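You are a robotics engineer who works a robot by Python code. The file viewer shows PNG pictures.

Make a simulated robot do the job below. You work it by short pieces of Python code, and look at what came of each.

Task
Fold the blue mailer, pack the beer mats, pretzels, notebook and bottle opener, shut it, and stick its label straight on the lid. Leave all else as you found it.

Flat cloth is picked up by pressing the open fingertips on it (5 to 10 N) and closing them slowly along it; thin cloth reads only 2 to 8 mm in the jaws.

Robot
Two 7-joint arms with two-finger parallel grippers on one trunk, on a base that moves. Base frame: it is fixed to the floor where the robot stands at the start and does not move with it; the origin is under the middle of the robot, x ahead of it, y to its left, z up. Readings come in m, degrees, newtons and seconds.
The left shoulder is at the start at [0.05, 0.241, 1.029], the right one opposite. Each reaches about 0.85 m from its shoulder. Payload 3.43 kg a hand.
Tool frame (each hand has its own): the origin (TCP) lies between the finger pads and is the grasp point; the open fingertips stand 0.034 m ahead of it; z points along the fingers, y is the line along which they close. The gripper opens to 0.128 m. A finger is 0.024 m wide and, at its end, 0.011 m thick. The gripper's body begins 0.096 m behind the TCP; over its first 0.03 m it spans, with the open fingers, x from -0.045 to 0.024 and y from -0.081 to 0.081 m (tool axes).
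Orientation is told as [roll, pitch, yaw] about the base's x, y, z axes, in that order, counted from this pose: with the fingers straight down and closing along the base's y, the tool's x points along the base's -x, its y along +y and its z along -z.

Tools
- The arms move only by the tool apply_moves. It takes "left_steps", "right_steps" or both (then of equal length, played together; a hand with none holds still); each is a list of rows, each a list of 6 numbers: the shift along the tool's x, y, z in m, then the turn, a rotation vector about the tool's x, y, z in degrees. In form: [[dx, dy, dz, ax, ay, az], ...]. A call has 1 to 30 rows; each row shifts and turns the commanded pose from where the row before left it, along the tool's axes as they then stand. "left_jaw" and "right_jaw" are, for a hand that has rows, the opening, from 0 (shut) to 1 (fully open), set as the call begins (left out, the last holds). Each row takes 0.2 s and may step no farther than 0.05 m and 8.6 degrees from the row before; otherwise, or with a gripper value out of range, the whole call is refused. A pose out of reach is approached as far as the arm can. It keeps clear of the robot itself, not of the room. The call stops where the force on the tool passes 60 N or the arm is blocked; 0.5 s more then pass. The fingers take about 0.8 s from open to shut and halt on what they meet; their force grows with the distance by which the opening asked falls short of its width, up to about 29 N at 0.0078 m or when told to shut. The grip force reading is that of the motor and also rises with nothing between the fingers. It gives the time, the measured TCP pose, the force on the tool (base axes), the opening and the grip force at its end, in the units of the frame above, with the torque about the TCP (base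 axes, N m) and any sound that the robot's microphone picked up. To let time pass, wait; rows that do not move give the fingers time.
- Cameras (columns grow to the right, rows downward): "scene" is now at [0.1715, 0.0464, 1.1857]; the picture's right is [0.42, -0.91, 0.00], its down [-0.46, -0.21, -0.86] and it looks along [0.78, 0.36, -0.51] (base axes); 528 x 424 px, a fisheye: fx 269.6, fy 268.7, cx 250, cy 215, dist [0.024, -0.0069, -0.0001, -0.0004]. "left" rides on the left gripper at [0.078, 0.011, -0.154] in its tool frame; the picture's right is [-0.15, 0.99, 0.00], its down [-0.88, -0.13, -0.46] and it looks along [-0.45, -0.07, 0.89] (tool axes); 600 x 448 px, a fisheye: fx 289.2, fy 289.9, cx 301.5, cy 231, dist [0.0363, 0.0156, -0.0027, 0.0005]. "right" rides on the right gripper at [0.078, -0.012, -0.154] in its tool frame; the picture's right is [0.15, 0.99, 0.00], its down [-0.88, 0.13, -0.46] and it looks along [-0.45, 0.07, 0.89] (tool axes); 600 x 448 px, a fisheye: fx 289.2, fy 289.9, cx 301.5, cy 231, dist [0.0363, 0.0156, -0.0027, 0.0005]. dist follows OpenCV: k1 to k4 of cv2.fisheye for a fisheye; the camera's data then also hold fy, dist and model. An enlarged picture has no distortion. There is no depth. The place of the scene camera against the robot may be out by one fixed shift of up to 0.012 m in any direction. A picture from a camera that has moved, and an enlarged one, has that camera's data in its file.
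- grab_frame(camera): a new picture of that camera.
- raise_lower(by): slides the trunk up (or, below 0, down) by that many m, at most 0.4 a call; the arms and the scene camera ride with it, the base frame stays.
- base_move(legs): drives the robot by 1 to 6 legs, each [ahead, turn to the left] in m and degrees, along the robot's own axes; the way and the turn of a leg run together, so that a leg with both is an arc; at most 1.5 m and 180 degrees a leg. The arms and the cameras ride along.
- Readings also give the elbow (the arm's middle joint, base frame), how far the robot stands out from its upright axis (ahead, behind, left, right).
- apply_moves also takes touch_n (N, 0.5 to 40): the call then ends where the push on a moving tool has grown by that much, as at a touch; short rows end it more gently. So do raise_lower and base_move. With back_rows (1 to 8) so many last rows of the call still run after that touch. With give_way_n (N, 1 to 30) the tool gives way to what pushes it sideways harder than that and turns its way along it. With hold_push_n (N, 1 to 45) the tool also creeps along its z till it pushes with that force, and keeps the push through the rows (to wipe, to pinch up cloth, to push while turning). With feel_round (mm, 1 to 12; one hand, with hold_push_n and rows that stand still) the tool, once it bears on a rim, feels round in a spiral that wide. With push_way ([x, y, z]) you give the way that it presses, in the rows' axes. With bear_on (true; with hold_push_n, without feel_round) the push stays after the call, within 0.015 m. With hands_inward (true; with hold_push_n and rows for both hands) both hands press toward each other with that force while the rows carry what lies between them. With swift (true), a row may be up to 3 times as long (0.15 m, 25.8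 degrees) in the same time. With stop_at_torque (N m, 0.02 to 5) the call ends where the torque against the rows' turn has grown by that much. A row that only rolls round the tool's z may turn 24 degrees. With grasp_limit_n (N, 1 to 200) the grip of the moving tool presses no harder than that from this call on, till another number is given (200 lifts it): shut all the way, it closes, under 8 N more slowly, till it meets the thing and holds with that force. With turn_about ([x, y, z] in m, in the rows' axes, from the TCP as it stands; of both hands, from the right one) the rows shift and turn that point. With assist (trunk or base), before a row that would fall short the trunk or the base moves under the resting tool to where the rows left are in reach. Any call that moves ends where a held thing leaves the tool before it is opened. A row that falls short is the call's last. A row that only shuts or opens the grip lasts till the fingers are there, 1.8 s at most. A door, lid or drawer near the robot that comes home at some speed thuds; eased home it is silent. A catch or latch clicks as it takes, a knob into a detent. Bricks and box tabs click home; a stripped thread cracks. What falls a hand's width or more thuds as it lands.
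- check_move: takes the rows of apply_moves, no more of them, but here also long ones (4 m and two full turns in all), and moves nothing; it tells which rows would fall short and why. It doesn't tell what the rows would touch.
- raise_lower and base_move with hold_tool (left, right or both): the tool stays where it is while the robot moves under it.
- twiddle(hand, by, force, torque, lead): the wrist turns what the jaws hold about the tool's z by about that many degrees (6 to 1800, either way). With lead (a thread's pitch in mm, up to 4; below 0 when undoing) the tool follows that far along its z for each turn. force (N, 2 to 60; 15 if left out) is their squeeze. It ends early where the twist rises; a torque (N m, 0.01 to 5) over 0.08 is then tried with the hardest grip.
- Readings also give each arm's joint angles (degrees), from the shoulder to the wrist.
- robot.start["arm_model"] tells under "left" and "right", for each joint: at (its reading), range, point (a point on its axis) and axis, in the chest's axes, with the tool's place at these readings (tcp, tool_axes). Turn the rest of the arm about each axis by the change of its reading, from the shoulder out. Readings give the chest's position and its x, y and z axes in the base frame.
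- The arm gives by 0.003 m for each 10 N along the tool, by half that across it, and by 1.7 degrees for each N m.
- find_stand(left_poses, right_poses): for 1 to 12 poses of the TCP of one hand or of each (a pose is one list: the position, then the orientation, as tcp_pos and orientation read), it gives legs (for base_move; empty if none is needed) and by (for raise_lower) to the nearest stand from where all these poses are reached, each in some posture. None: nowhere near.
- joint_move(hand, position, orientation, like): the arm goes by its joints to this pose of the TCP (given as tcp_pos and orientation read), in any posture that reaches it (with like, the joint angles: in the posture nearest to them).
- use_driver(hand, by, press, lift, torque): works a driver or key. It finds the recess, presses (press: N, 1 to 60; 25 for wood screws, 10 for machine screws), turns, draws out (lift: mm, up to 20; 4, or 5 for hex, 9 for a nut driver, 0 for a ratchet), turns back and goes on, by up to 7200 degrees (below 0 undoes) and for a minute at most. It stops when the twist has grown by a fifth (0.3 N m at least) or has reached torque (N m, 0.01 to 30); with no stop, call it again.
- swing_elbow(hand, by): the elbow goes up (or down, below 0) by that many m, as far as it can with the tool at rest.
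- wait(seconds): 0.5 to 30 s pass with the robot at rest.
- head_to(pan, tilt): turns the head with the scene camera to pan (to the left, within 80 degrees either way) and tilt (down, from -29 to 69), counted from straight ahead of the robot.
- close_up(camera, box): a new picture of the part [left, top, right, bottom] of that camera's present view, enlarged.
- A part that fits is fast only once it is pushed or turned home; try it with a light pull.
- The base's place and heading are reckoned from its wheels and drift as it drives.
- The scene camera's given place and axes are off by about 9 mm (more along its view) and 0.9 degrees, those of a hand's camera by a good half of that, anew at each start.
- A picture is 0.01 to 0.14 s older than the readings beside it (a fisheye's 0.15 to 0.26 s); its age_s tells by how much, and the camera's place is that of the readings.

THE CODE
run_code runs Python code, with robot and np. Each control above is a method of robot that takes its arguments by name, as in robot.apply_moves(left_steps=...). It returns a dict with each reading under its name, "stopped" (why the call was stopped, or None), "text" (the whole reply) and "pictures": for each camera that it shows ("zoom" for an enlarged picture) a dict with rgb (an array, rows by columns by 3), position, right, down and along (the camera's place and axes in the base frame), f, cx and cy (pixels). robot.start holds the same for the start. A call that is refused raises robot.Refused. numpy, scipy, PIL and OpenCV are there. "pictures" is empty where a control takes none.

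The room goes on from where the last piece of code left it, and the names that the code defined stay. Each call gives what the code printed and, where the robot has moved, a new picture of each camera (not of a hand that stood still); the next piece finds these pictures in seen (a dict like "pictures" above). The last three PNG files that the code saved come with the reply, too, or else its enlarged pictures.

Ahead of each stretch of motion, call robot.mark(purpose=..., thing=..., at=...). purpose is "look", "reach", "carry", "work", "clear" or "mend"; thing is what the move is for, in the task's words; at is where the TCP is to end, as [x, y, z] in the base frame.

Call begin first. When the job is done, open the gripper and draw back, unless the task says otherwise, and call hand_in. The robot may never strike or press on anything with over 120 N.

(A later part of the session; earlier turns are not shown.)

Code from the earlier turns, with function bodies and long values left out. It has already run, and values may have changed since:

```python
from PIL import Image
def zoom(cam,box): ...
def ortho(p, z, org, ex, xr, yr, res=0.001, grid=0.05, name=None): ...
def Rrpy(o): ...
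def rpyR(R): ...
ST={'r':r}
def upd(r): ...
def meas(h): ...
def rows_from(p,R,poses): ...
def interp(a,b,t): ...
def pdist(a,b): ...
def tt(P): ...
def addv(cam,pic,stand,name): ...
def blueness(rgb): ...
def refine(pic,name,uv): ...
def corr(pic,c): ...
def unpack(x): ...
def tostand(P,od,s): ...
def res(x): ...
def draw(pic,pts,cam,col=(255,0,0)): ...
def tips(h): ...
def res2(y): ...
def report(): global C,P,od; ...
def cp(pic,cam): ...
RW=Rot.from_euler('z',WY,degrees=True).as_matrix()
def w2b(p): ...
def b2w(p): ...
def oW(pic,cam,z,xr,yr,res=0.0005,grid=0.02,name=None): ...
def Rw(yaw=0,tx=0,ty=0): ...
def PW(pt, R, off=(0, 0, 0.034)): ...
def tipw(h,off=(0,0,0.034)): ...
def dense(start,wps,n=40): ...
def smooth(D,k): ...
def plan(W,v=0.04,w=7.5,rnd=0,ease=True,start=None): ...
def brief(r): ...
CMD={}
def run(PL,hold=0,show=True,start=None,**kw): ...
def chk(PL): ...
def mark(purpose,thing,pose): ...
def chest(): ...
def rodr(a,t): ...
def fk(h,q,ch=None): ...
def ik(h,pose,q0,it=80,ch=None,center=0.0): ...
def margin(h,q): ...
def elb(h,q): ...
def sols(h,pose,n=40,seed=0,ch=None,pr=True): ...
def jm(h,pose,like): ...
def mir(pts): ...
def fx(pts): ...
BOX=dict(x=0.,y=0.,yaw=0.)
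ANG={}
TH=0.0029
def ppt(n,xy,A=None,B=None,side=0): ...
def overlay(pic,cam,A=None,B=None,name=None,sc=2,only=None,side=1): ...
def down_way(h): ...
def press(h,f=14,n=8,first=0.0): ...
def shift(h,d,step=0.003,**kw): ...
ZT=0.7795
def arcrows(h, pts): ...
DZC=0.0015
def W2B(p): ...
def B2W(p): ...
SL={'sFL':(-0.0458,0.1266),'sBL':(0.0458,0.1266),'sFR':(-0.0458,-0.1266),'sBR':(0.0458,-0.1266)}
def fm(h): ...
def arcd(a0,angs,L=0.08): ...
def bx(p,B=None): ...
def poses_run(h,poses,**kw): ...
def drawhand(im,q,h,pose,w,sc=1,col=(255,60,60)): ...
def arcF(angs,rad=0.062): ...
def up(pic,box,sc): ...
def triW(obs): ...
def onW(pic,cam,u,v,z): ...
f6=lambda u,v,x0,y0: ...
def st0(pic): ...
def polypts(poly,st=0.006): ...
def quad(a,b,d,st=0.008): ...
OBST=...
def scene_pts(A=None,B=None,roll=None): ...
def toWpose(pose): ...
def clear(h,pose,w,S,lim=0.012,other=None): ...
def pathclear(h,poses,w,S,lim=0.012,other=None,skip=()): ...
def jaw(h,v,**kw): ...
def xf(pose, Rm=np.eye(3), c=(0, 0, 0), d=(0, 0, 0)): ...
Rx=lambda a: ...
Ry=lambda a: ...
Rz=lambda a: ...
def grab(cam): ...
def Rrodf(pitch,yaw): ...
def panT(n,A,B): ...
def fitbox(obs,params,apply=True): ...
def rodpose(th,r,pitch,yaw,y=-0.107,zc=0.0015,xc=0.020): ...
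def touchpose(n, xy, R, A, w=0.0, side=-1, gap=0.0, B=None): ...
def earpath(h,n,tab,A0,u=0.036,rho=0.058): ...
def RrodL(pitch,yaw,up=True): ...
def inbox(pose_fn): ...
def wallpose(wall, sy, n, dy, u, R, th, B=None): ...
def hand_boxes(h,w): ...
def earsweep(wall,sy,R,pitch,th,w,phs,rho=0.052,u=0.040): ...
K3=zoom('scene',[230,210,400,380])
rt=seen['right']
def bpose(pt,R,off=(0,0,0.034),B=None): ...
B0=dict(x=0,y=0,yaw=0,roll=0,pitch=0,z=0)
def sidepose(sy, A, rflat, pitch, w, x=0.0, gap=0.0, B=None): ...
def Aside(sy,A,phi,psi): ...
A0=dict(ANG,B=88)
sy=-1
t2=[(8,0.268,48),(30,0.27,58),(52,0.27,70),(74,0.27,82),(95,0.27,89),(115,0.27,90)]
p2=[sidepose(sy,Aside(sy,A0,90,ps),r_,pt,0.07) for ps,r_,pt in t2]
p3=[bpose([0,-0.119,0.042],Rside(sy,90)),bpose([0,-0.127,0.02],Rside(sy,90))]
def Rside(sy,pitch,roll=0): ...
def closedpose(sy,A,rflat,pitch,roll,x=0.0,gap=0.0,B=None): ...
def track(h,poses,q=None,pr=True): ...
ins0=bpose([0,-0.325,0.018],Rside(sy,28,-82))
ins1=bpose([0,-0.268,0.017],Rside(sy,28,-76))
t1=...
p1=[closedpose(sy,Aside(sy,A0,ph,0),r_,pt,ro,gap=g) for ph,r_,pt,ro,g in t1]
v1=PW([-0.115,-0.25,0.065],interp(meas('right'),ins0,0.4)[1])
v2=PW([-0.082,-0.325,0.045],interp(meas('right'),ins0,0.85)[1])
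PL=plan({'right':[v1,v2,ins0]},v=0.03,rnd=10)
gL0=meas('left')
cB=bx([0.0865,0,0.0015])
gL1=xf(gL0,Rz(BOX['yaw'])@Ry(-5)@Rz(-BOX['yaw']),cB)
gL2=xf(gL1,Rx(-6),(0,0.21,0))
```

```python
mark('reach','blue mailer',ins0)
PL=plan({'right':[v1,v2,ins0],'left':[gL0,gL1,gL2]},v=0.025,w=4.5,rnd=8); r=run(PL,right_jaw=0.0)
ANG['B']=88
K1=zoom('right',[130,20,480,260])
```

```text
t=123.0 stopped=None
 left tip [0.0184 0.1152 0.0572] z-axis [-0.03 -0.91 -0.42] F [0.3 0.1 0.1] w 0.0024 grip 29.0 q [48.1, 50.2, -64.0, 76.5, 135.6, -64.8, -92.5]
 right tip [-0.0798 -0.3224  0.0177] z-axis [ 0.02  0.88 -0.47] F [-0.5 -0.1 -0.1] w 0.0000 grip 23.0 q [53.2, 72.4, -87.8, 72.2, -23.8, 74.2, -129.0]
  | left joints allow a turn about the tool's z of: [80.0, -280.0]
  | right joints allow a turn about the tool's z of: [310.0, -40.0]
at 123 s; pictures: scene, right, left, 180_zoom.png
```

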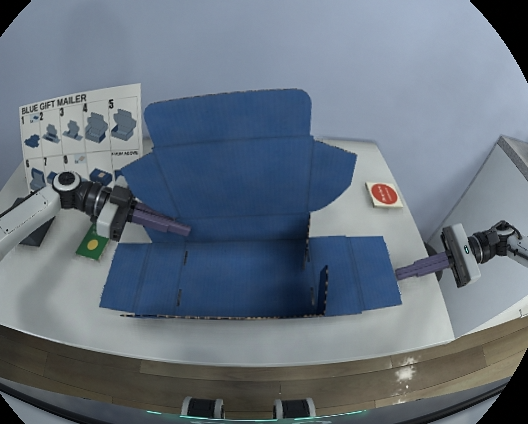

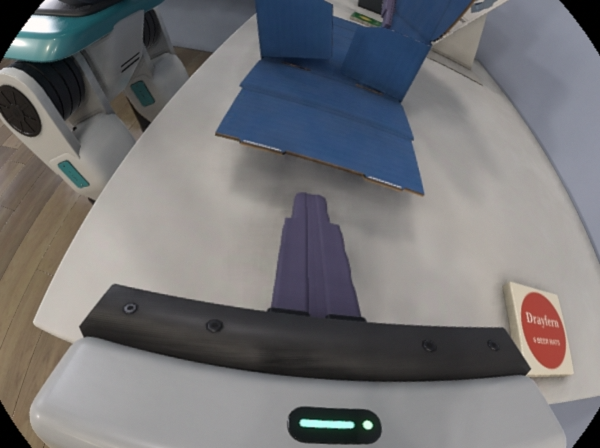

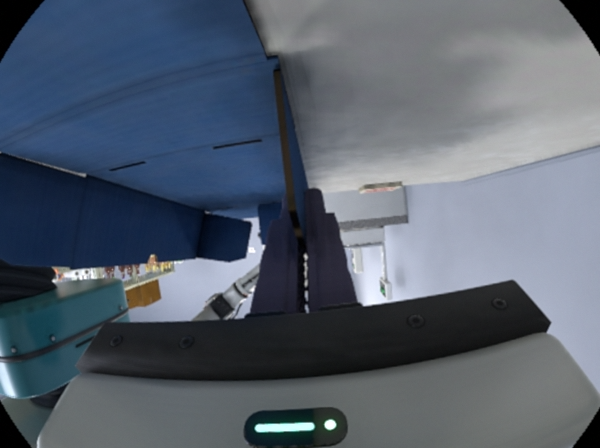

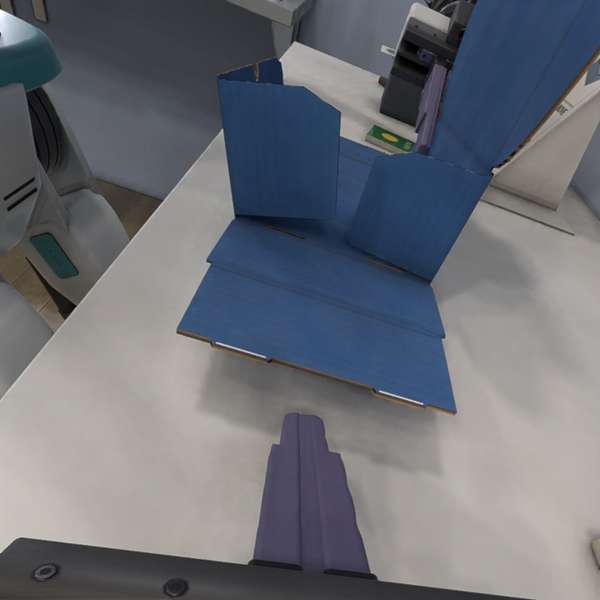

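```python
print(triW([(K1,'right',177,330),(seen['scene'],'scene',401,304)]))
mark('work','blue mailer',p1[-1])
Lw=[gL2,interp(gL2,gL1,0.5)]+[gL1]*6
PL=plan({'right':[ins1]+p1,'left':Lw},v=0.022,w=7,rnd=6); r=run(PL,hold=1); fm('right'); fm('left')
K3=zoom('scene',[230,180,400,350])
```

```text
(array([-0.1545, -0.2979,  0.0417]), np.float64(1.5))
t=126.4 stopped=None
 left tip [0.0181 0.1111 0.0509] z-axis [-0.04 -0.86 -0.5 ] F [-1.6  0.9  0.4] w 0.0024 grip 28.8 q [50.9, 50.4, -66.5, 79.7, 129.7, -62.7, -86.7]
 right tip [-0.0735 -0.1409  0.1155] z-axis [ 0.02  0.68 -0.74] F [ 0.2 -1.5 -0.7] w 0.0000 grip 22.2 q [69.3, 68.4, -79.1, 116.2, -67.5, 56.2, -143.5]
  | left joints allow a turn about the tool's z of: [90.0, -270.0]
  | right joints allow a turn about the tool's z of: [340.0, -30.0]
right F [ 0.2359 -1.5114 -0.7   ] M [-0.0375 -0.0138 -0.03  ]
left F [-1.6093  0.9001  0.4   ] M [ 0.0707  0.0686 -0.33  ]
at 126 s; pictures: scene, right, left, 183_zoom.png
```

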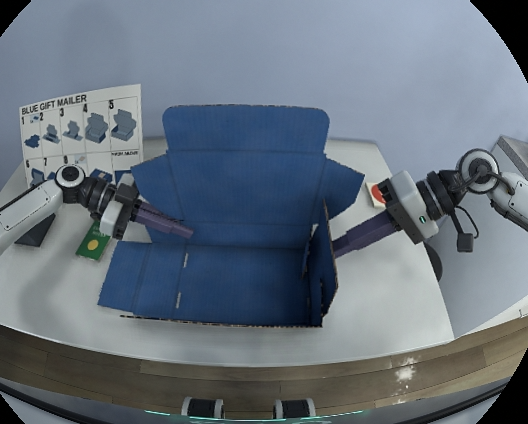

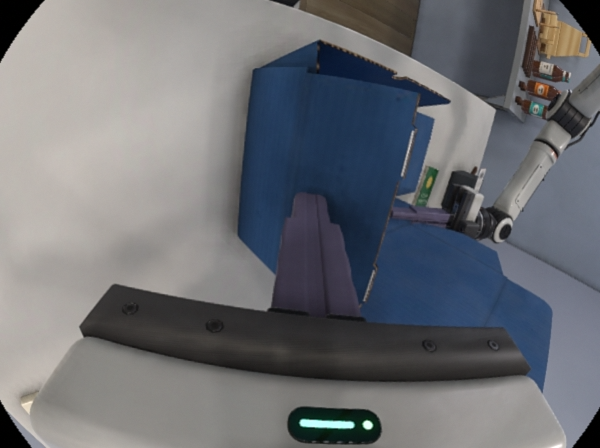

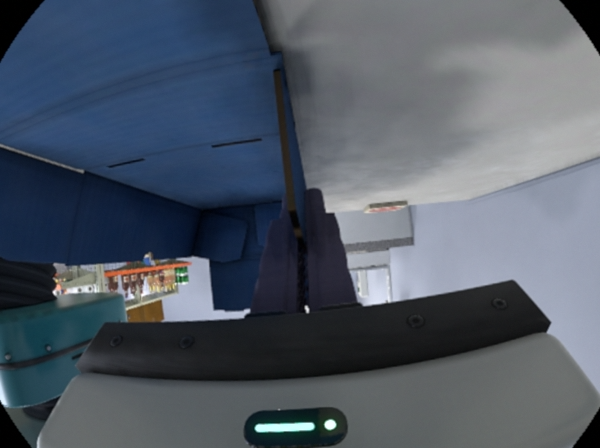

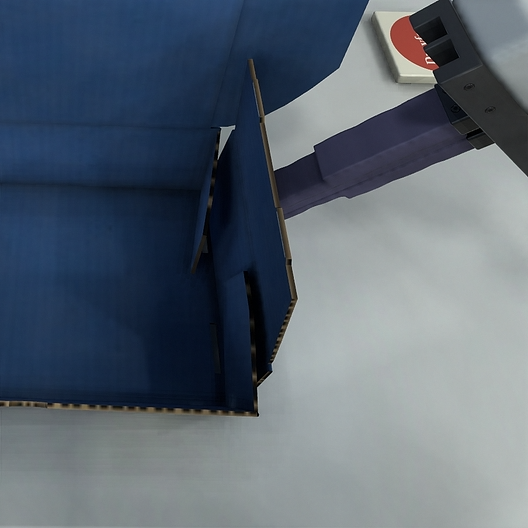

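```python
ANG.update(oR=85,tR=3,iR=3,eFR=85); rt=seen['right']; lf=seen['left']
obs=[(K3,'scene','iR',(0.0803,-0.2993),(251,60),0),(K3,'scene','iR',(-0.0803,-0.2993),(295,298),0),(K3,'scene','oR',(-0.0875,-0.213),(258,384),0),(K3,'scene','F',(-0.1662,-0.1305),(257,415),0),(K3,'scene','B',(0.167,-0.1305),(220,128),0),(K3,'scene','eFR',(-0.1487,-0.212),(246,271),0),(K3,'scene','eBR',(0.0935,-0.212),(193,268),0),(K3,'scene','base',SL['sFR'],(217,349)),
(rt,'right','oR',(-0.0875,-0.1325),(252,69),-1),(rt,'right','oR',(0.0875,-0.1325),(237,233),-1),(rt,'right','F',(-0.1662,-0.1305),(319,41),0),(rt,'right','iR',(-0.0803,-0.2993),(418,95),0),(lf,'left','base',SL['sBL'],(237,144)),(lf,'left','base',SL['sFL'],(127,163))]
fitbox(obs,['x','y','yaw','roll','oR','iR','F','B','eFR','eBR'])
a=overlay(K3,'scene',name='a.png',side=0); a=overlay(rt,'right',name='b.png',side=0)
print(ppt('eFR',(-0.1605,-0.187),side=0),ppt('eBR',(0.1605,-0.187),side=0),ppt('oR',(0,-0.213),side=0),bx([0,-0.1325,0]))
```

```text
{'x': -0.0765, 'y': 0.0036, 'yaw': -2.9676, 'roll': -0.2677, 'oR': 89.3897, 'iR': -2.0376, 'F': 73.8793, 'B': 82.3965, 'eFR': 87.0147, 'eBR': 101.8814} res [ -0.1   2.4   0.    1.1   0.5 -10.3   0.1  -1.4  -0.5  -3.   -0.1   1.5  -0.7   3.1  -2.2   2.6   0.1  -5.1  -4.4  -1.9  -2.   -1.    0.8  -1.4   0.4  -2.5
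  -0.7  -0.2]
[-0.1352 -0.1256  0.0891] [-0.0421 -0.1156  0.0828] [-0.0834 -0.1292  0.0826] [-0.0834 -0.1287  0.    ]
at 126 s; pictures: a.png, b.png
```

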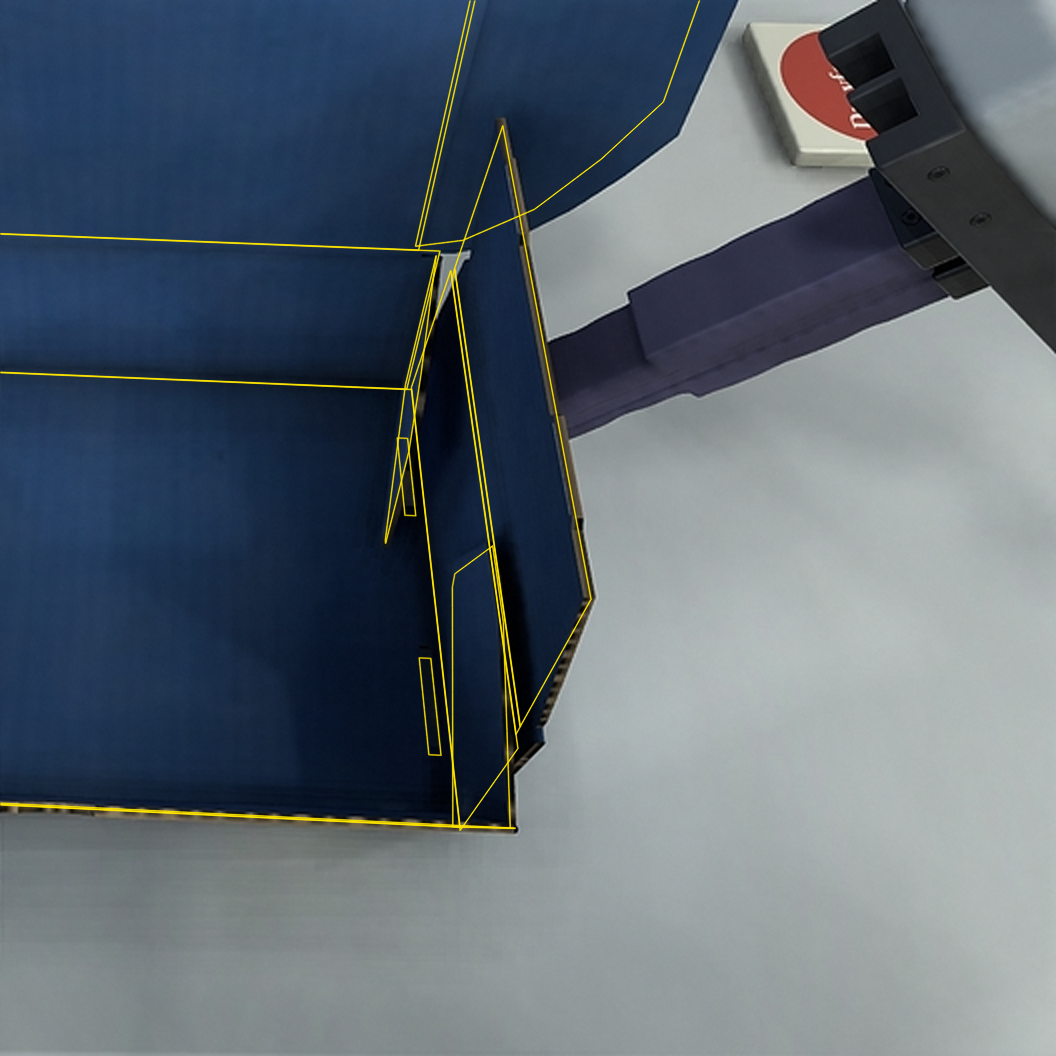

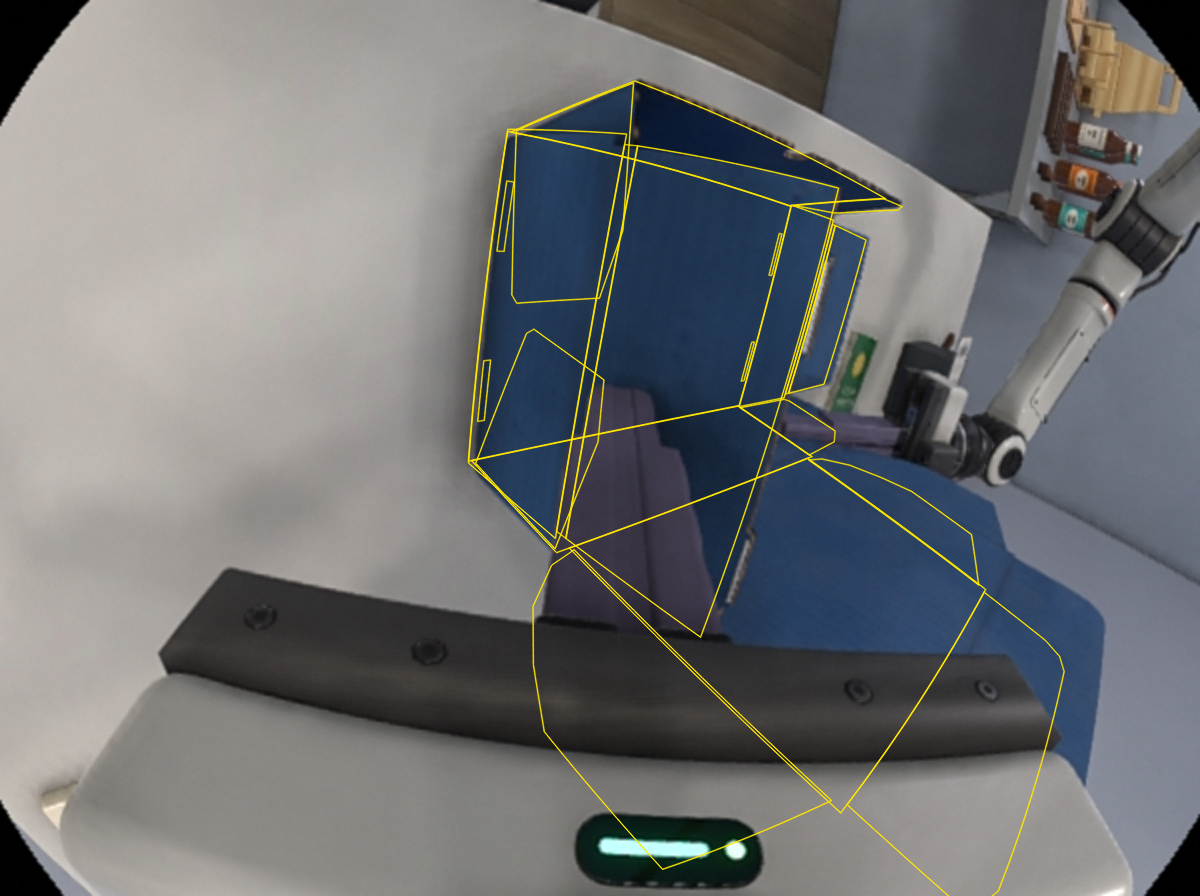

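```python
BOX.update(roll=0.); A0=dict(ANG)
t2=[(8,0.268,48),(30,0.27,58),(52,0.27,70),(74,0.27,82),(90,0.27,88),(102,0.27,90)]
p2=[sidepose(sy,Aside(sy,A0,90,ps),r_,pt,0.07,x=0.0) for ps,r_,pt in t2]
m=meas('right'); rest=plan({'right':p2[1:]},v=0.012,w=5,start={'right':p2[0]})['right']
PL={'right':[m,interp(m,p2[0],0.5),p2[0],p2[0]]+rest}; chk(PL)
mark('work','blue mailer',p2[-1])
r=run(PL,right_jaw=0.07/0.128,hold=2); fm('right'); fm('left')
K3=zoom('scene',[230,200,380,350]); K4=zoom('left',[120,130,300,310])
```

```text
14 rows: every row is in reach
t=130.4 stopped=None
 left tip [0.0184 0.1136 0.049 ] z-axis [-0.04 -0.86 -0.51] F [ 2.5  4.8 -3.5] w 0.0024 grip 29.6 q [51.0, 50.6, -66.6, 79.6, 129.6, -62.7, -86.1]
 right tip [-0.0808 -0.1156  0.0905] z-axis [ 0.01  0.02 -1.  ] F [-1.1 -7.8 23.4] w 0.0685 grip 0.0 q [87.4, 35.5, -91.3, 115.7, -93.5, 87.1, -97.6]
  | right joints allow a turn about the tool's z of: [270.0, -70.0]
right F [-1.058  -7.8467 23.4   ] M [0.6396 0.0859 0.    ]
left F [ 2.5125  4.7589 -3.5   ] M [ 0.104   0.3259 -0.21  ]
at 131 s; pictures: scene, right, 187_zoom.png, 188_zoom.png
```

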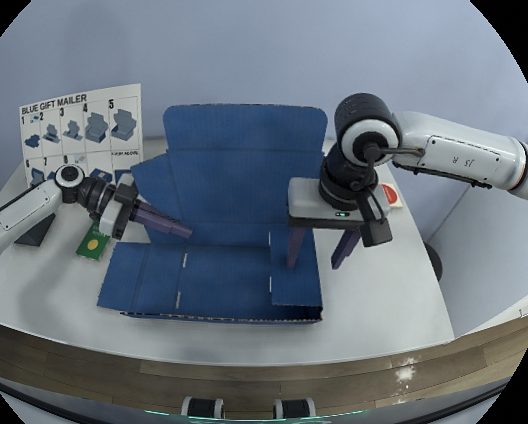

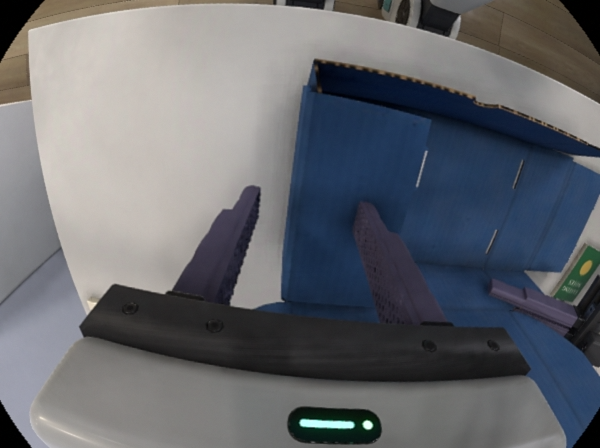

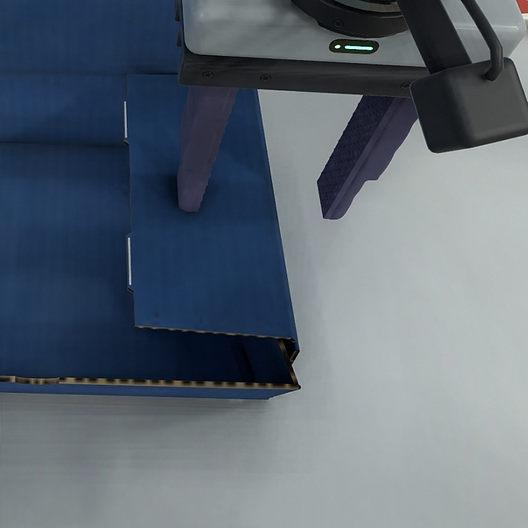

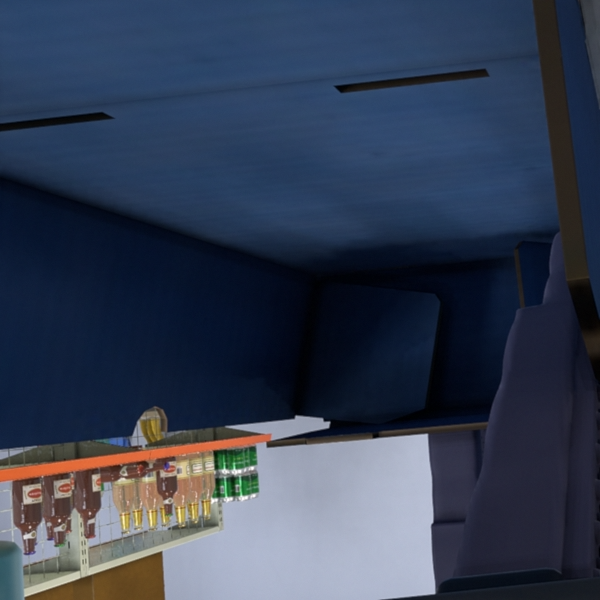

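```python
K5=zoom('right',[275,45,365,135]); K6=zoom('right',[260,250,350,340]); K7=zoom('scene',[295,285,340,330]); K8=zoom('left',[185,205,285,280]); K9=zoom('scene',[265,205,335,275])
Image.fromarray(np.hstack([K5['rgb'],K6['rgb']])).save('a.png')
br=lambda a:(255*(a/255.)**0.55).astype(np.uint8)
Image.fromarray(br(np.hstack([K7['rgb'],K9['rgb']]))).save('b.png'); Image.fromarray(br(K8['rgb'])).save('c.png')
```

```text
at 131 s; pictures: a.png, b.png, c.png
```

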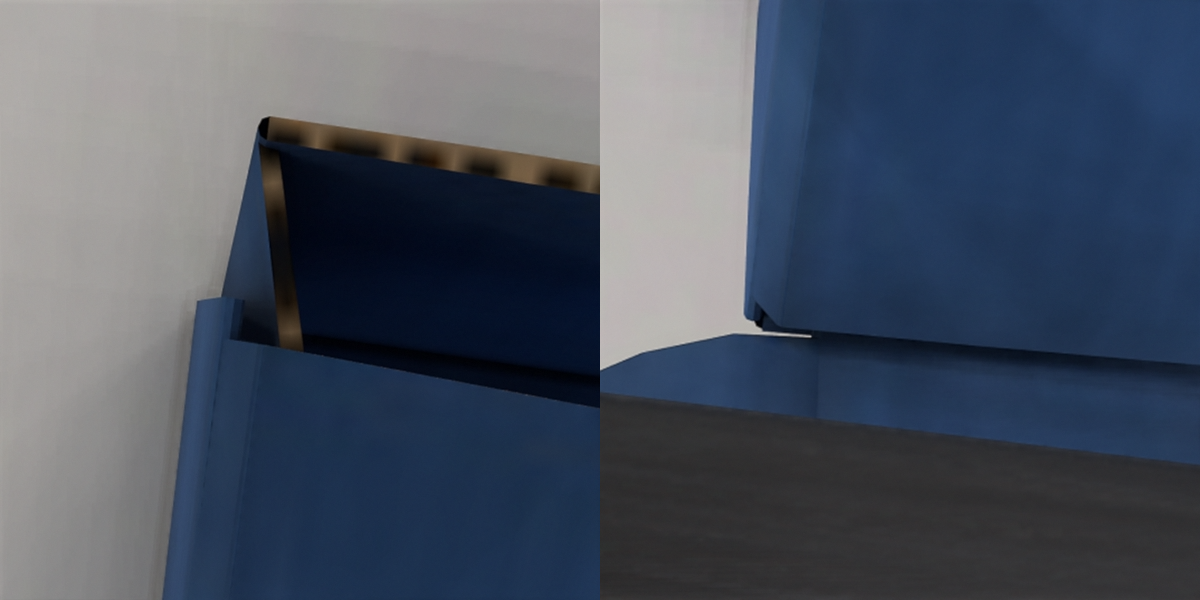

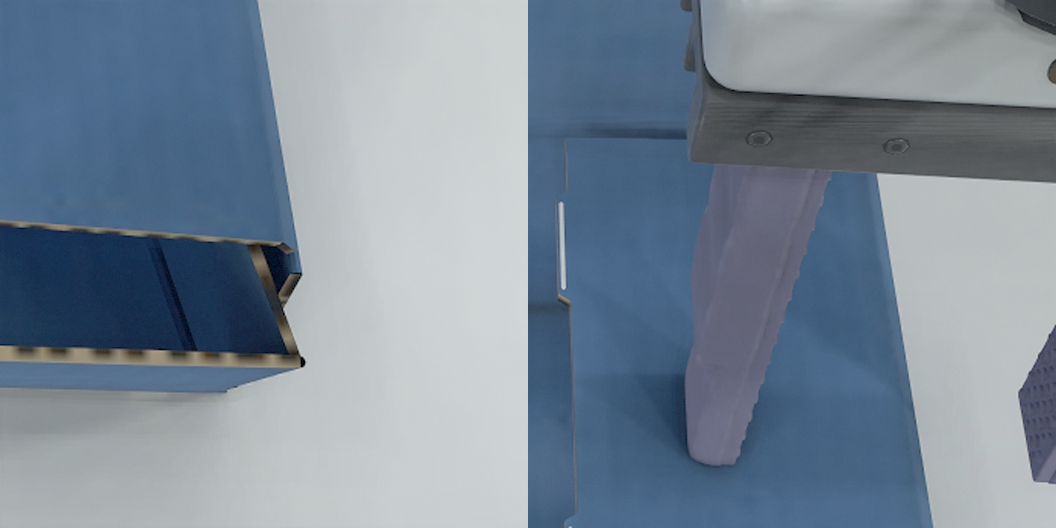

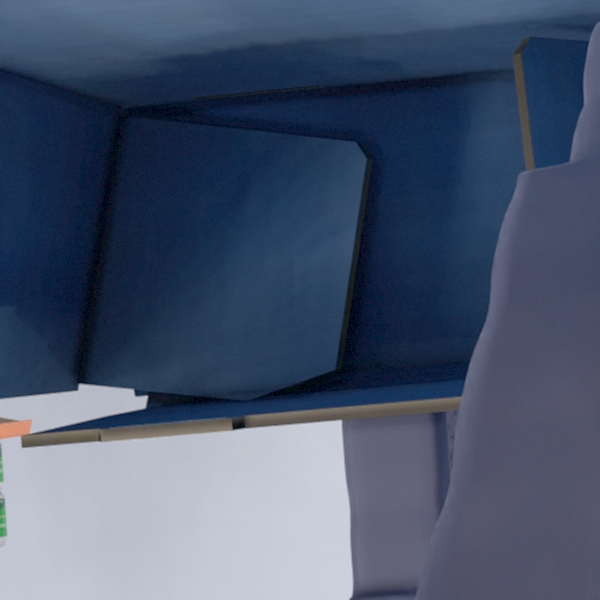

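```python
ANG.update(oR=90,tR=45,iR=45,eFR=108); rt=seen['right']
obs=[(K5,'right','F',(-0.1662,-0.1305),(267,130),0),(K5,'right','oR',(-0.0875,-0.213),(212,300),0),(rt,'right','iR',(-0.0803,-0.2993),(431,120),-1),(K3,'scene','iR',(-0.0803,-0.2993),(135,326),0),(K3,'scene','iR',(0.0803,-0.2993),(126,73),-1),(K3,'scene','F',(-0.1662,-0.1305),(299,387),0),
(K8,'left','eFR',(-0.0935,-0.212),(370,158),0),(K8,'left','eFR',(-0.1487,-0.212),(340,371),0),(K8,'left','eFR',(-0.1605,-0.187),(250,399),0),(K8,'left','eBR',(0.0935,-0.212),(517,55),0),(K8,'left','iR',(-0.0803,-0.2993),(22,440),0),(K4,'left','base',SL['sBL'],(413,81)),(K6,'right','oR',(0.0875,-0.213),(152,318),0),(K6,'right','lid',(0.169,-0.121),(212,336),0),(seen['scene'],'scene','iL',(-0.0803,0.2993),(96.5,305)),(K7,'scene','oR',(-0.0875,-0.213),(294,274),0)]
fitbox(obs,['x','y','yaw','oR','tR','iR','F','B','eFR','eBR'])
def W2box(p): return Rz(-BOX['yaw'])@(np.array(p)-[BOX['x'],BOX['y'],0])
for n,xy in(('eFR',(-0.1605,-0.187)),('eBR',(0.1605,-0.187)),('oR',(0,-0.213)),('iR',(0,-0.2195)),('iR',(0,-0.2993)),('F',(-0.1662,-0.1))): print(n,W2box(ppt(n,xy,side=0)))
print('pusher',W2box(tipw('right',(0,0.0343+0.0055,0.034))))
a=overlay(rt,'right',name='a.png',side=0,only=['F','oR','tR','iR','eFR','eBR','B','base'])
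```

```text
{'x': -0.0737, 'y': 0.0056, 'yaw': -1.671, 'oR': 90.1655, 'tR': 36.4487, 'iR': 52.1712, 'F': 76.8676, 'B': 88.5392, 'eFR': 106.3934, 'eBR': 142.6962} res [ -6.8   1.6  11.3   2.9  -0.6   1.   -1.6   2.2  -0.4   3.7  -0.4   1.4  -0.3   3.6  -1.5   0.5   1.3   3.1  -0.1  -0.3   1.7   1.2  -1.6   3.2 -10.8  -3.9
   8.4   1.5   0.3   1.6   4.4   1.6]
eFR [-0.0496 -0.1133  0.086 ]
eBR [ 0.0536 -0.0838  0.0763]
oR [ 0.     -0.1323  0.0819]
iR [-0.     -0.1284  0.0872]
iR [-0.     -0.0486  0.0889]
F [-0.1046 -0.1     0.0791]
pusher [-0.0027 -0.0816  0.0914]
at 131 s; pictures: a.png
```

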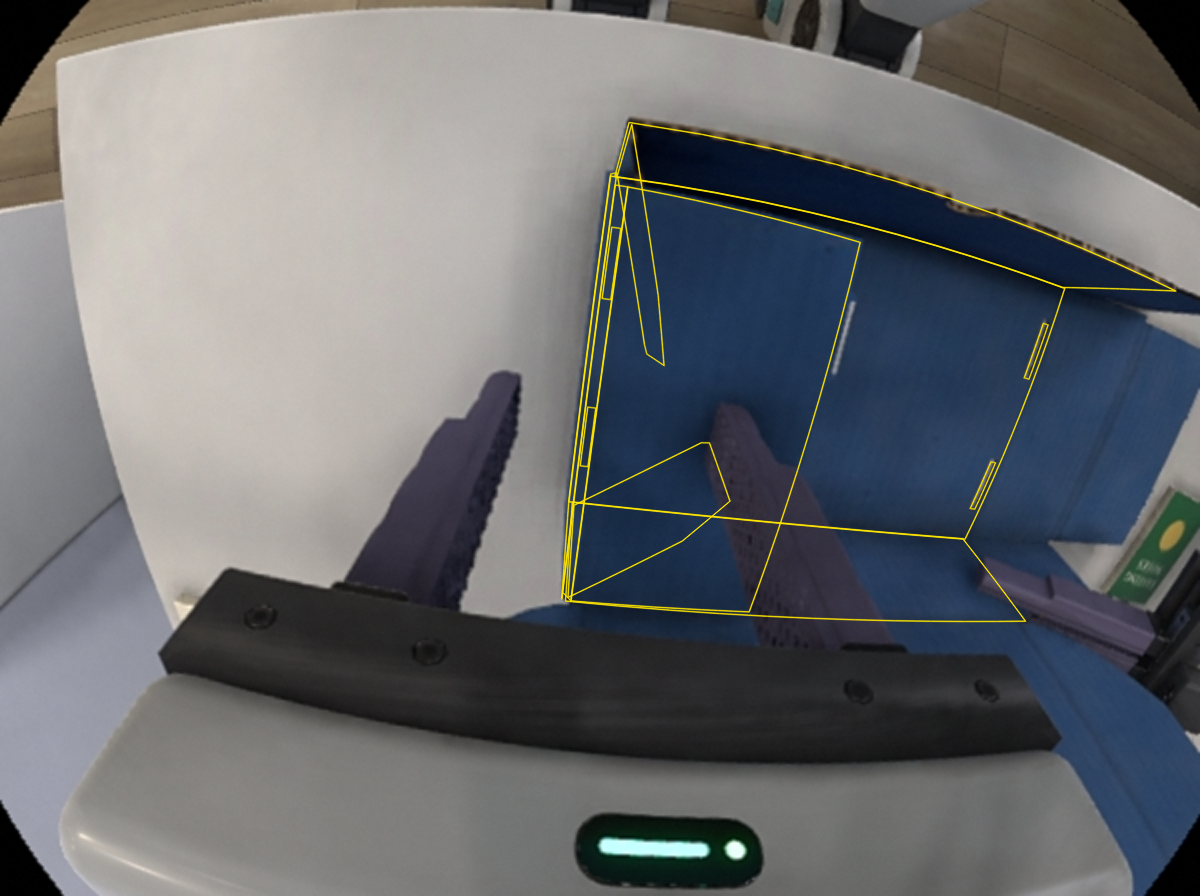

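```python
for nm,pic,uv,z in(('outer face front',K5,(197,303),0.082),('outer face rear',K6,(145,316),0.082),('front wall end',K5,(258,132),0.078),('front wall far',K5,(598,178),0.079),('dust crease foot',K6,(212,336),0.0835),('dust crease up',K6,(217,417),0.10),('panel rear edge',K6,(598,363),0.089),('panel rear corner',K6,(185,328),0.089),('panel front corner',K5,(262,345),0.089)):
    print(nm,W2box(onW(pic,'right',*uv,z)))
K10=zoom('left',[240,180,310,250]); Image.fromarray(br(K10['rgb'])).save('a.png')
K11=zoom('right',[272,288,302,318]); Image.fromarray(br(K11['rgb'])).save('b.png')
a=overlay(K10,'left',side=0,only=['eBR','oR','B','base'],sc=1); Image.fromarray(br(a)).save('c.png')
```

```text
outer face front [-0.0871 -0.1353  0.082 ]
outer face rear [ 0.0877 -0.1317  0.082 ]
front wall end [-0.1046 -0.1307  0.078 ]
front wall far [-0.1053 -0.0921  0.079 ]
dust crease foot [ 0.0889 -0.1222  0.0835]
dust crease up [ 0.0877 -0.1213  0.1   ]
panel rear edge [ 0.0823 -0.0696  0.089 ]
panel rear corner [ 0.0829 -0.1264  0.089 ]
panel front corner [-0.0839 -0.1276  0.089 ]
at 131 s; pictures: a.png, b.png, c.png
```

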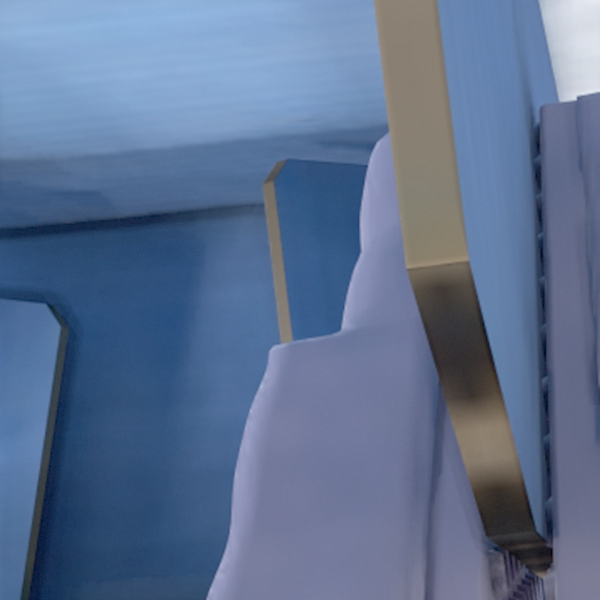

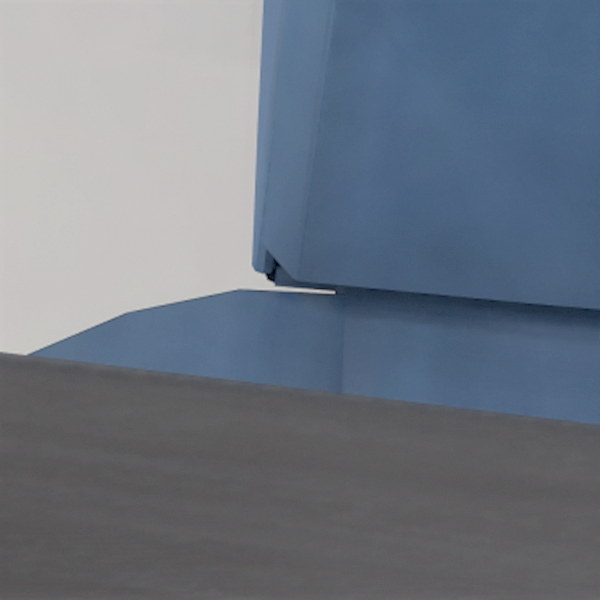

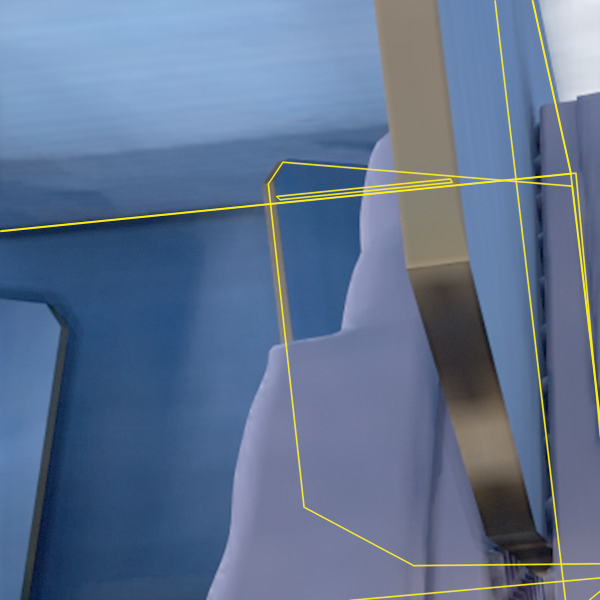

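```python
def pushpose(sy,A,x,rflat,R,w,fs,gap=0.0,B=None):
    # tip of the finger on tool side fs touches the inner wall panel's outer face
    S='L' if sy>0 else 'R'; Rl=RW.T@R
    Rp_,t=panT('i'+S,A,B0); c=Rp_@np.array([x,sy*rflat,0])+t; nn=-Rp_[:,2]
    sup=0.0055*abs(Rl[:,1]@nn)+0.012*abs(Rl[:,0]@nn)
    return bpose(c+nn*(TH/2+sup+gap),R,(0,fs*(w/2+0.0055),0.034),B)
def As2(sy,A,phi,psi,fr=0.42):
    S='L' if sy>0 else 'R'; A=dict(A); A['o'+S]=phi; A['t'+S]=min(90,psi*fr); A['i'+S]=psi-A['t'+S]; return A
Bq=dict(BOX,x=-0.0745,y=0.003,yaw=-1.5); A0=dict(ANG,eFR=88,eBR=101,F=75)
y1=pushpose(sy,As2(sy,A0,87,80),-0.003,0.266,Rw(0,0,0),0.07,1,B=Bq)
y2=pushpose(sy,As2(sy,A0,87,80),-0.025,0.264,Rw(-50,8,0),0.07,1,B=Bq)
y3=pushpose(sy,As2(sy,A0,87,80),-0.047,0.263,Rw(-85,14,-3),0.07,1,B=Bq)
y4=pushpose(sy,As2(sy,A0,87,84),-0.049,0.263,Rw(-85,16,-17),0.07,1,B=Bq)
st={'right':CMD['right']}
PL=plan({'right':[y1,y2,y3,y4]},v=0.012,w=7,rnd=6,start=st); chk(PL); S=scene_pts(As2(sy,A0,87,80),Bq)
for ps in PL['right']: print(clear('right',ps,0.07,S,0.008,other=('left',meas('left'),0.003)))
o=track('right',[y1,y2,y3,y4])
print(W2box(b2w(y4[0]+y4[1]@np.array([0,-0.035,0.034]))-[0,0,ZT]))
```

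```text
18 rows: right hand would fall short: row 18 (row 18: joint 4 at its end (1 is at the shoulder); short by 0.004 m and 3.0 degrees; the last pose is in reach with the trunk moved by 0.05 m; with assist the robot looks for a place from which the rows are in reach)
{'iR': (-0.0064, 'tip+')}
{'iR': (-0.0066, 'tip+')}
{'iR': (-0.0001, 'tip+')}
{'iR': (-0.0004, 'tip+')}
{'iR': (-0.0004, 'tip+')}
{'iR': (-0.0003, 'tip+')}
{'iR': (-0.0002, 'tip+')}
{'iR': (-0.0001, 'tip+')}
{'tR': (0.0066, 'tip-'), 'iR': (-0.0, 'tip+')}
{'tR': (0.0053, 'tip-'), 'iR': (0.0002, 'tip+')}
{'tR': (0.0055, 'tip-'), 'iR': (0.0003, 'tip+')}
{'iR': (0.0005, 'tip+')}
{'iR': (0.0006, 'tip+')}
{'iR': (0.0006, 'tip+')}
{'iR': (0.0002, 'tip+')}
{'iR': (-0.0005, 'tip+')}
{'iR': (-0.0016, 'tip+')}
{'iR': (-0.0019, 'tip+')}
[  89.   36.  -91.  115.  -92.   89. -100.] 0.0 [-0.16 -0.42  0.38]
[ 85.  43. -89. 128. -93.  82. -44.] 0.0 [-0.18 -0.45  0.36]
[  82.   45.  -88.  138. -100.   78.   -1.] 0.0 [-0.19 -0.45  0.35]
[  68.   42.  -83.  144. -123.   87.    7.] 0.0202 [-0.19 -0.44  0.29]
[-0.1214 -0.0942  0.0754]
at 131 s; pictures: scene
```

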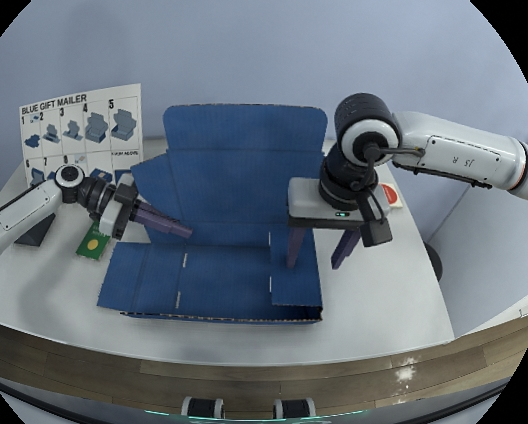

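```python
y1=pushpose(sy,As2(sy,A0,86,80),-0.003,0.266,Rw(0,0,0),0.07,1,B=Bq)
y2=pushpose(sy,As2(sy,A0,86,80),-0.012,0.264,Rw(-45,0,0),0.07,1,B=Bq)
y3=pushpose(sy,As2(sy,A0,86,80),-0.022,0.263,Rw(-88,6,0),0.07,1,B=Bq)
PL=plan({'right':[y1,y2,y3]},v=0.012,w=8,rnd=6,start=st); chk(PL); S=scene_pts(As2(sy,A0,86,80),Bq)
print([clear('right',ps,0.07,S,0.008).get('tR') for ps in PL['right']])
mark('mend','blue mailer',y3)
r=run(PL,start=st,hold=1); fm('right'); fm('left')
K3=zoom('scene',[230,200,380,350]); K4=zoom('left',[160,150,320,310]); Image.fromarray(np.hstack([np.pad(K3['rgb'],((0,72),(0,0),(0,0))),br(K4['rgb'])])).save('a.png')
```

```text
15 rows: every row is in reach
[None, None, None, None, None, None, None, None, None, None, None, None, None, None, None]
t=134.0 stopped=None
 left tip [0.0171 0.1104 0.0519] z-axis [-0.03 -0.86 -0.51] F [-0.6 -0.7 -1.2] w 0.0024 grip 28.9 q [52.3, 51.0, -68.6, 80.4, 130.7, -61.5, -86.7]
 right tip [-0.1386 -0.0925  0.1034] z-axis [ 0.01  0.11 -0.99] F [ 1.7 -0.5  0.8] w 0.0701 grip 0.6 q [86.4, 37.4, -88.5, 127.7, -93.0, 84.8, -1.1]
  | right joints allow a turn about the tool's z of: [170.0, -170.0]
right F [ 1.6935 -0.5495  0.8   ] M [ 0.0696 -0.1023  0.    ]
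left F [-0.5784 -0.7453 -1.2   ] M [ 0.1285  0.1431 -0.13  ]
at 134 s; pictures: scene, right, a.png
```

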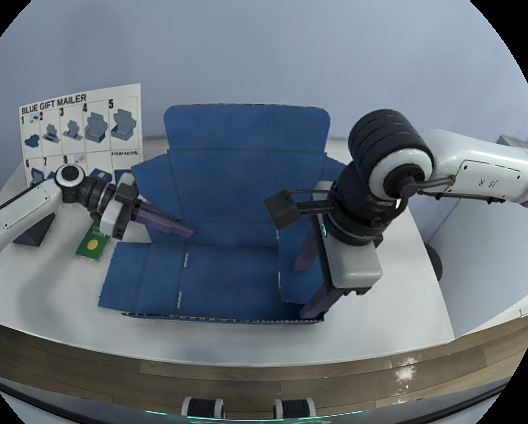

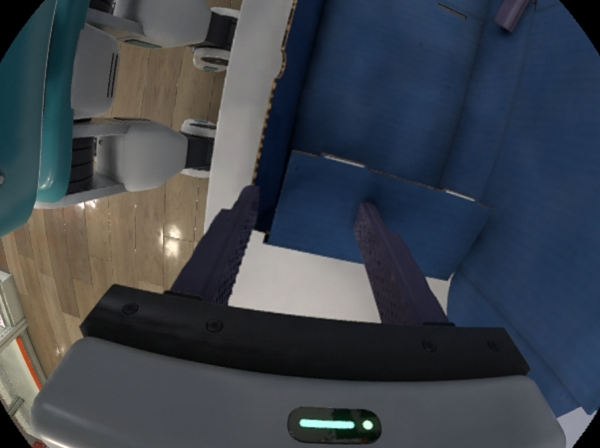

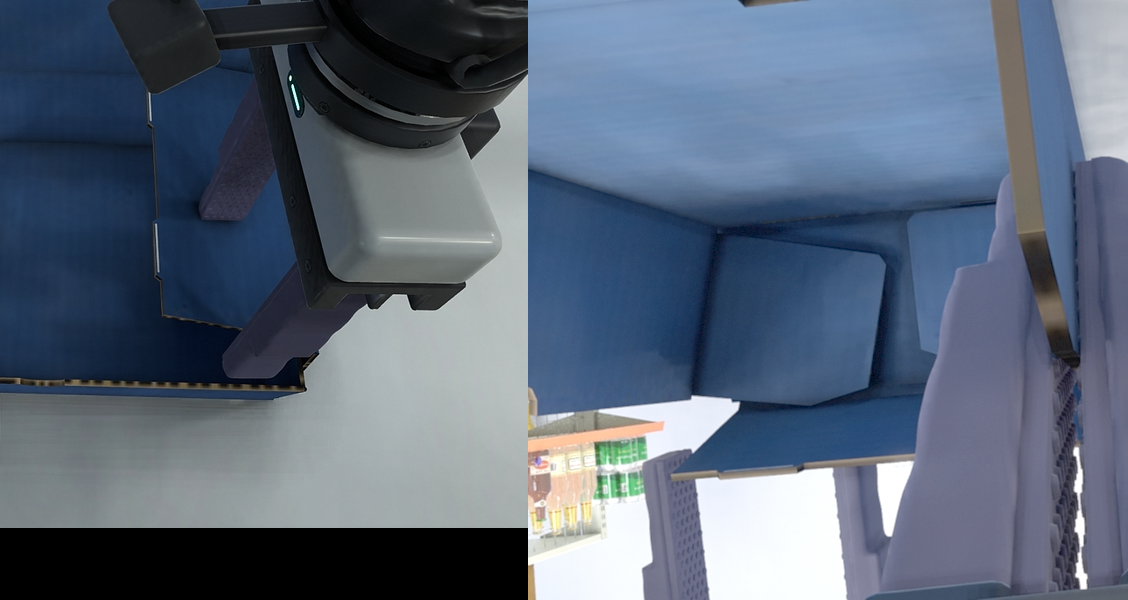

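```python
ANG.update(oR=86,tR=32,iR=42,eFR=95,eBR=100); rt=seen['right']
K5=zoom('right',[230,130,390,290])
obs=[(K3,'scene','iR',(-0.0803,-0.2993),(161,316),0),(K3,'scene','F',(-0.1662,-0.1305),(305,390),0),(K3,'scene','oR',(-0.0875,-0.213),(317,355),0),(rt,'right','iR',(-0.0803,-0.2993),(291,151),0),(rt,'right','iR',(0.0803,-0.2993),(490,207),0),(rt,'right','oR',(-0.0875,-0.213),(264,241),0),
(K4,'left','eFR',(-0.0935,-0.212),(886-528,264),0),(K4,'left','eFR',(-0.1487,-0.212),(867-528,387),0),(K4,'left','eFR',(-0.1605,-0.187),(812-528,406),0),(K4,'left','eBR',(0.0935,-0.212),(906-528,222),0),(K4,'left','iR',(-0.0803,-0.2993),(672-528,476),0),(K4,'left','F',(-0.1662,-0.1305),(692-528,400),0),(seen['scene'],'scene','iL',(-0.0803,0.2993),(98,305.5)),(rt,'right','base',SL['sBL'],(452,11))]
fitbox(obs,['x','y','yaw','oR','tR','iR','F','B','eFR','eBR'])
for n,xy in(('eFR',(-0.1605,-0.187)),('eBR',(0.1605,-0.187)),('oR',(0,-0.213)),('iR',(0,-0.2195)),('iR',(0,-0.2993)),('F',(-0.1662,-0.1))): print(n,W2box(ppt(n,xy,side=0)))
print('pusher',W2box(tipw('right',(0,0.035+0.0055,0.034))),'near pad',W2box(tipw('right',(0,-0.035,0.034))))
a=overlay(rt,'right',name='a.png',side=0,only=['F','oR','tR','iR','eFR','eBR','B','base'])
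```

```text
{'x': -0.0723, 'y': -0.0005, 'yaw': -3.2016, 'oR': 86.6131, 'tR': 29.0428, 'iR': 50.0255, 'F': 77.0401, 'B': 88.5879, 'eFR': 93.8173, 'eBR': 99.5296} res [ 0.7 -1.   1.   2.7 -1.1  2.  -0.5 -2.1  1.6 -2.9 -1.9  1.4 -0.7 -1.1  1.3 -2.3 -0.8 -2.5  1.5 -0.3  4.9 -0.7 -2.2 -1.2  1.4 -2.7 -3.4 -2.2]
eFR [-0.0472 -0.1257  0.0864]
eBR [ 0.0316 -0.12    0.0768]
oR [ 0.     -0.1373  0.0818]
iR [ 0.     -0.1344  0.0877]
iR [-0.     -0.0571  0.1074]
F [-0.1044 -0.1     0.0791]
pusher [-0.0207 -0.0929  0.1038] near pad [-0.096  -0.098   0.1031]
at 134 s; pictures: a.png
```

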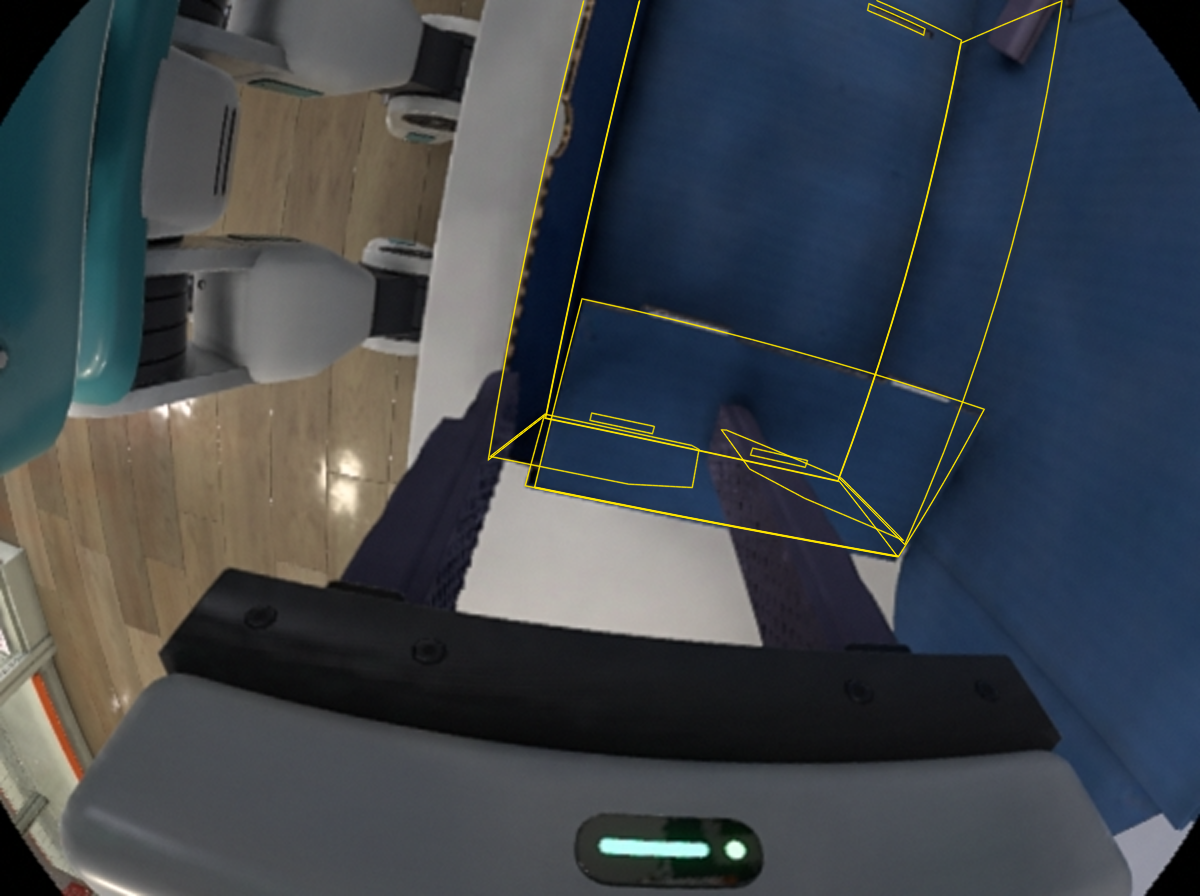

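```python
def Aphi(A,phi,psi): return As2(-1,A,phi,psi,0.38)
def fpose(pt,R,w,tool=(0,0,0.034),fs=1): return bpose(pt,R,(tool[0],fs*(w/2+0.0055)+tool[1],tool[2]))
c0=W2box(tipw('right',(0,0.035+0.0055,0.034))); Rnow=Rz(-BOX['yaw'])@RW.T@meas('right')[1]; Rnow=RW@Rnow
a1=fpose(c0,Rnow,0.095); Rt=Rw(-88,7,-15)
a2=fpose(c0+[0,0.0005,-0.0065],Rt,0.095); a3=fpose(c0+[0,0.0005,-0.0065],Rt,0.066)
PL={'right':[a1,a1]+[interp(a1,a2,t) for t in(0.2,0.5,0.8,1)]}; chk({'right':PL['right']+[a3]})
for w_,p_ in((0.095,a2),(0.066,a3)): print(W2box(B2W(p_[0]+p_[1]@np.array([0,-w_/2,0.034]))+[0,0,DZC]))
mark('mend','blue mailer',a3)
r=run(PL,right_jaw=0.095/0.128,show=False); K1=grab('right')
r=run({'right':[a3,a3]},start={'right':a2},right_jaw=0.066/0.128,hold=1); fm('right'); fm('left')
K3=zoom('scene',[230,200,380,350]); K4=zoom('left',[160,150,320,310]); Image.fromarray(np.hstack([np.pad(K3['rgb'],((0,72),(0,0),(0,0))),br(K4['rgb'])])).save('a.png')
```

```text
7 rows: every row is in reach
[-0.1177 -0.0927  0.071 ]
[-0.0897 -0.0926  0.0786]
t=136.2 stopped=None
 left tip [0.0179 0.1094 0.051 ] z-axis [-0.03 -0.86 -0.51] F [ 0.4 -1.3 -1.5] w 0.0024 grip 29.0 q [52.0, 51.1, -68.5, 80.6, 130.7, -60.9, -86.7]
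 right tip [-0.1374 -0.0885  0.0855] z-axis [ 0.26  0.1  -0.96] F [-0.4 -0.7  2.4] w 0.0665 grip 0.7 q [85.5, 35.4, -95.3, 138.9, -114.5, 85.3, 15.9]
  | right joints allow a turn about the tool's z of: [170.0, -200.0]
right F [-0.3907 -0.6763  2.4   ] M [-0.0519 -0.0617  0.    ]
left F [ 0.3546 -1.2547 -1.5   ] M [0.1818 0.0562 0.08  ]
at 136 s; pictures: scene, right, a.png
```

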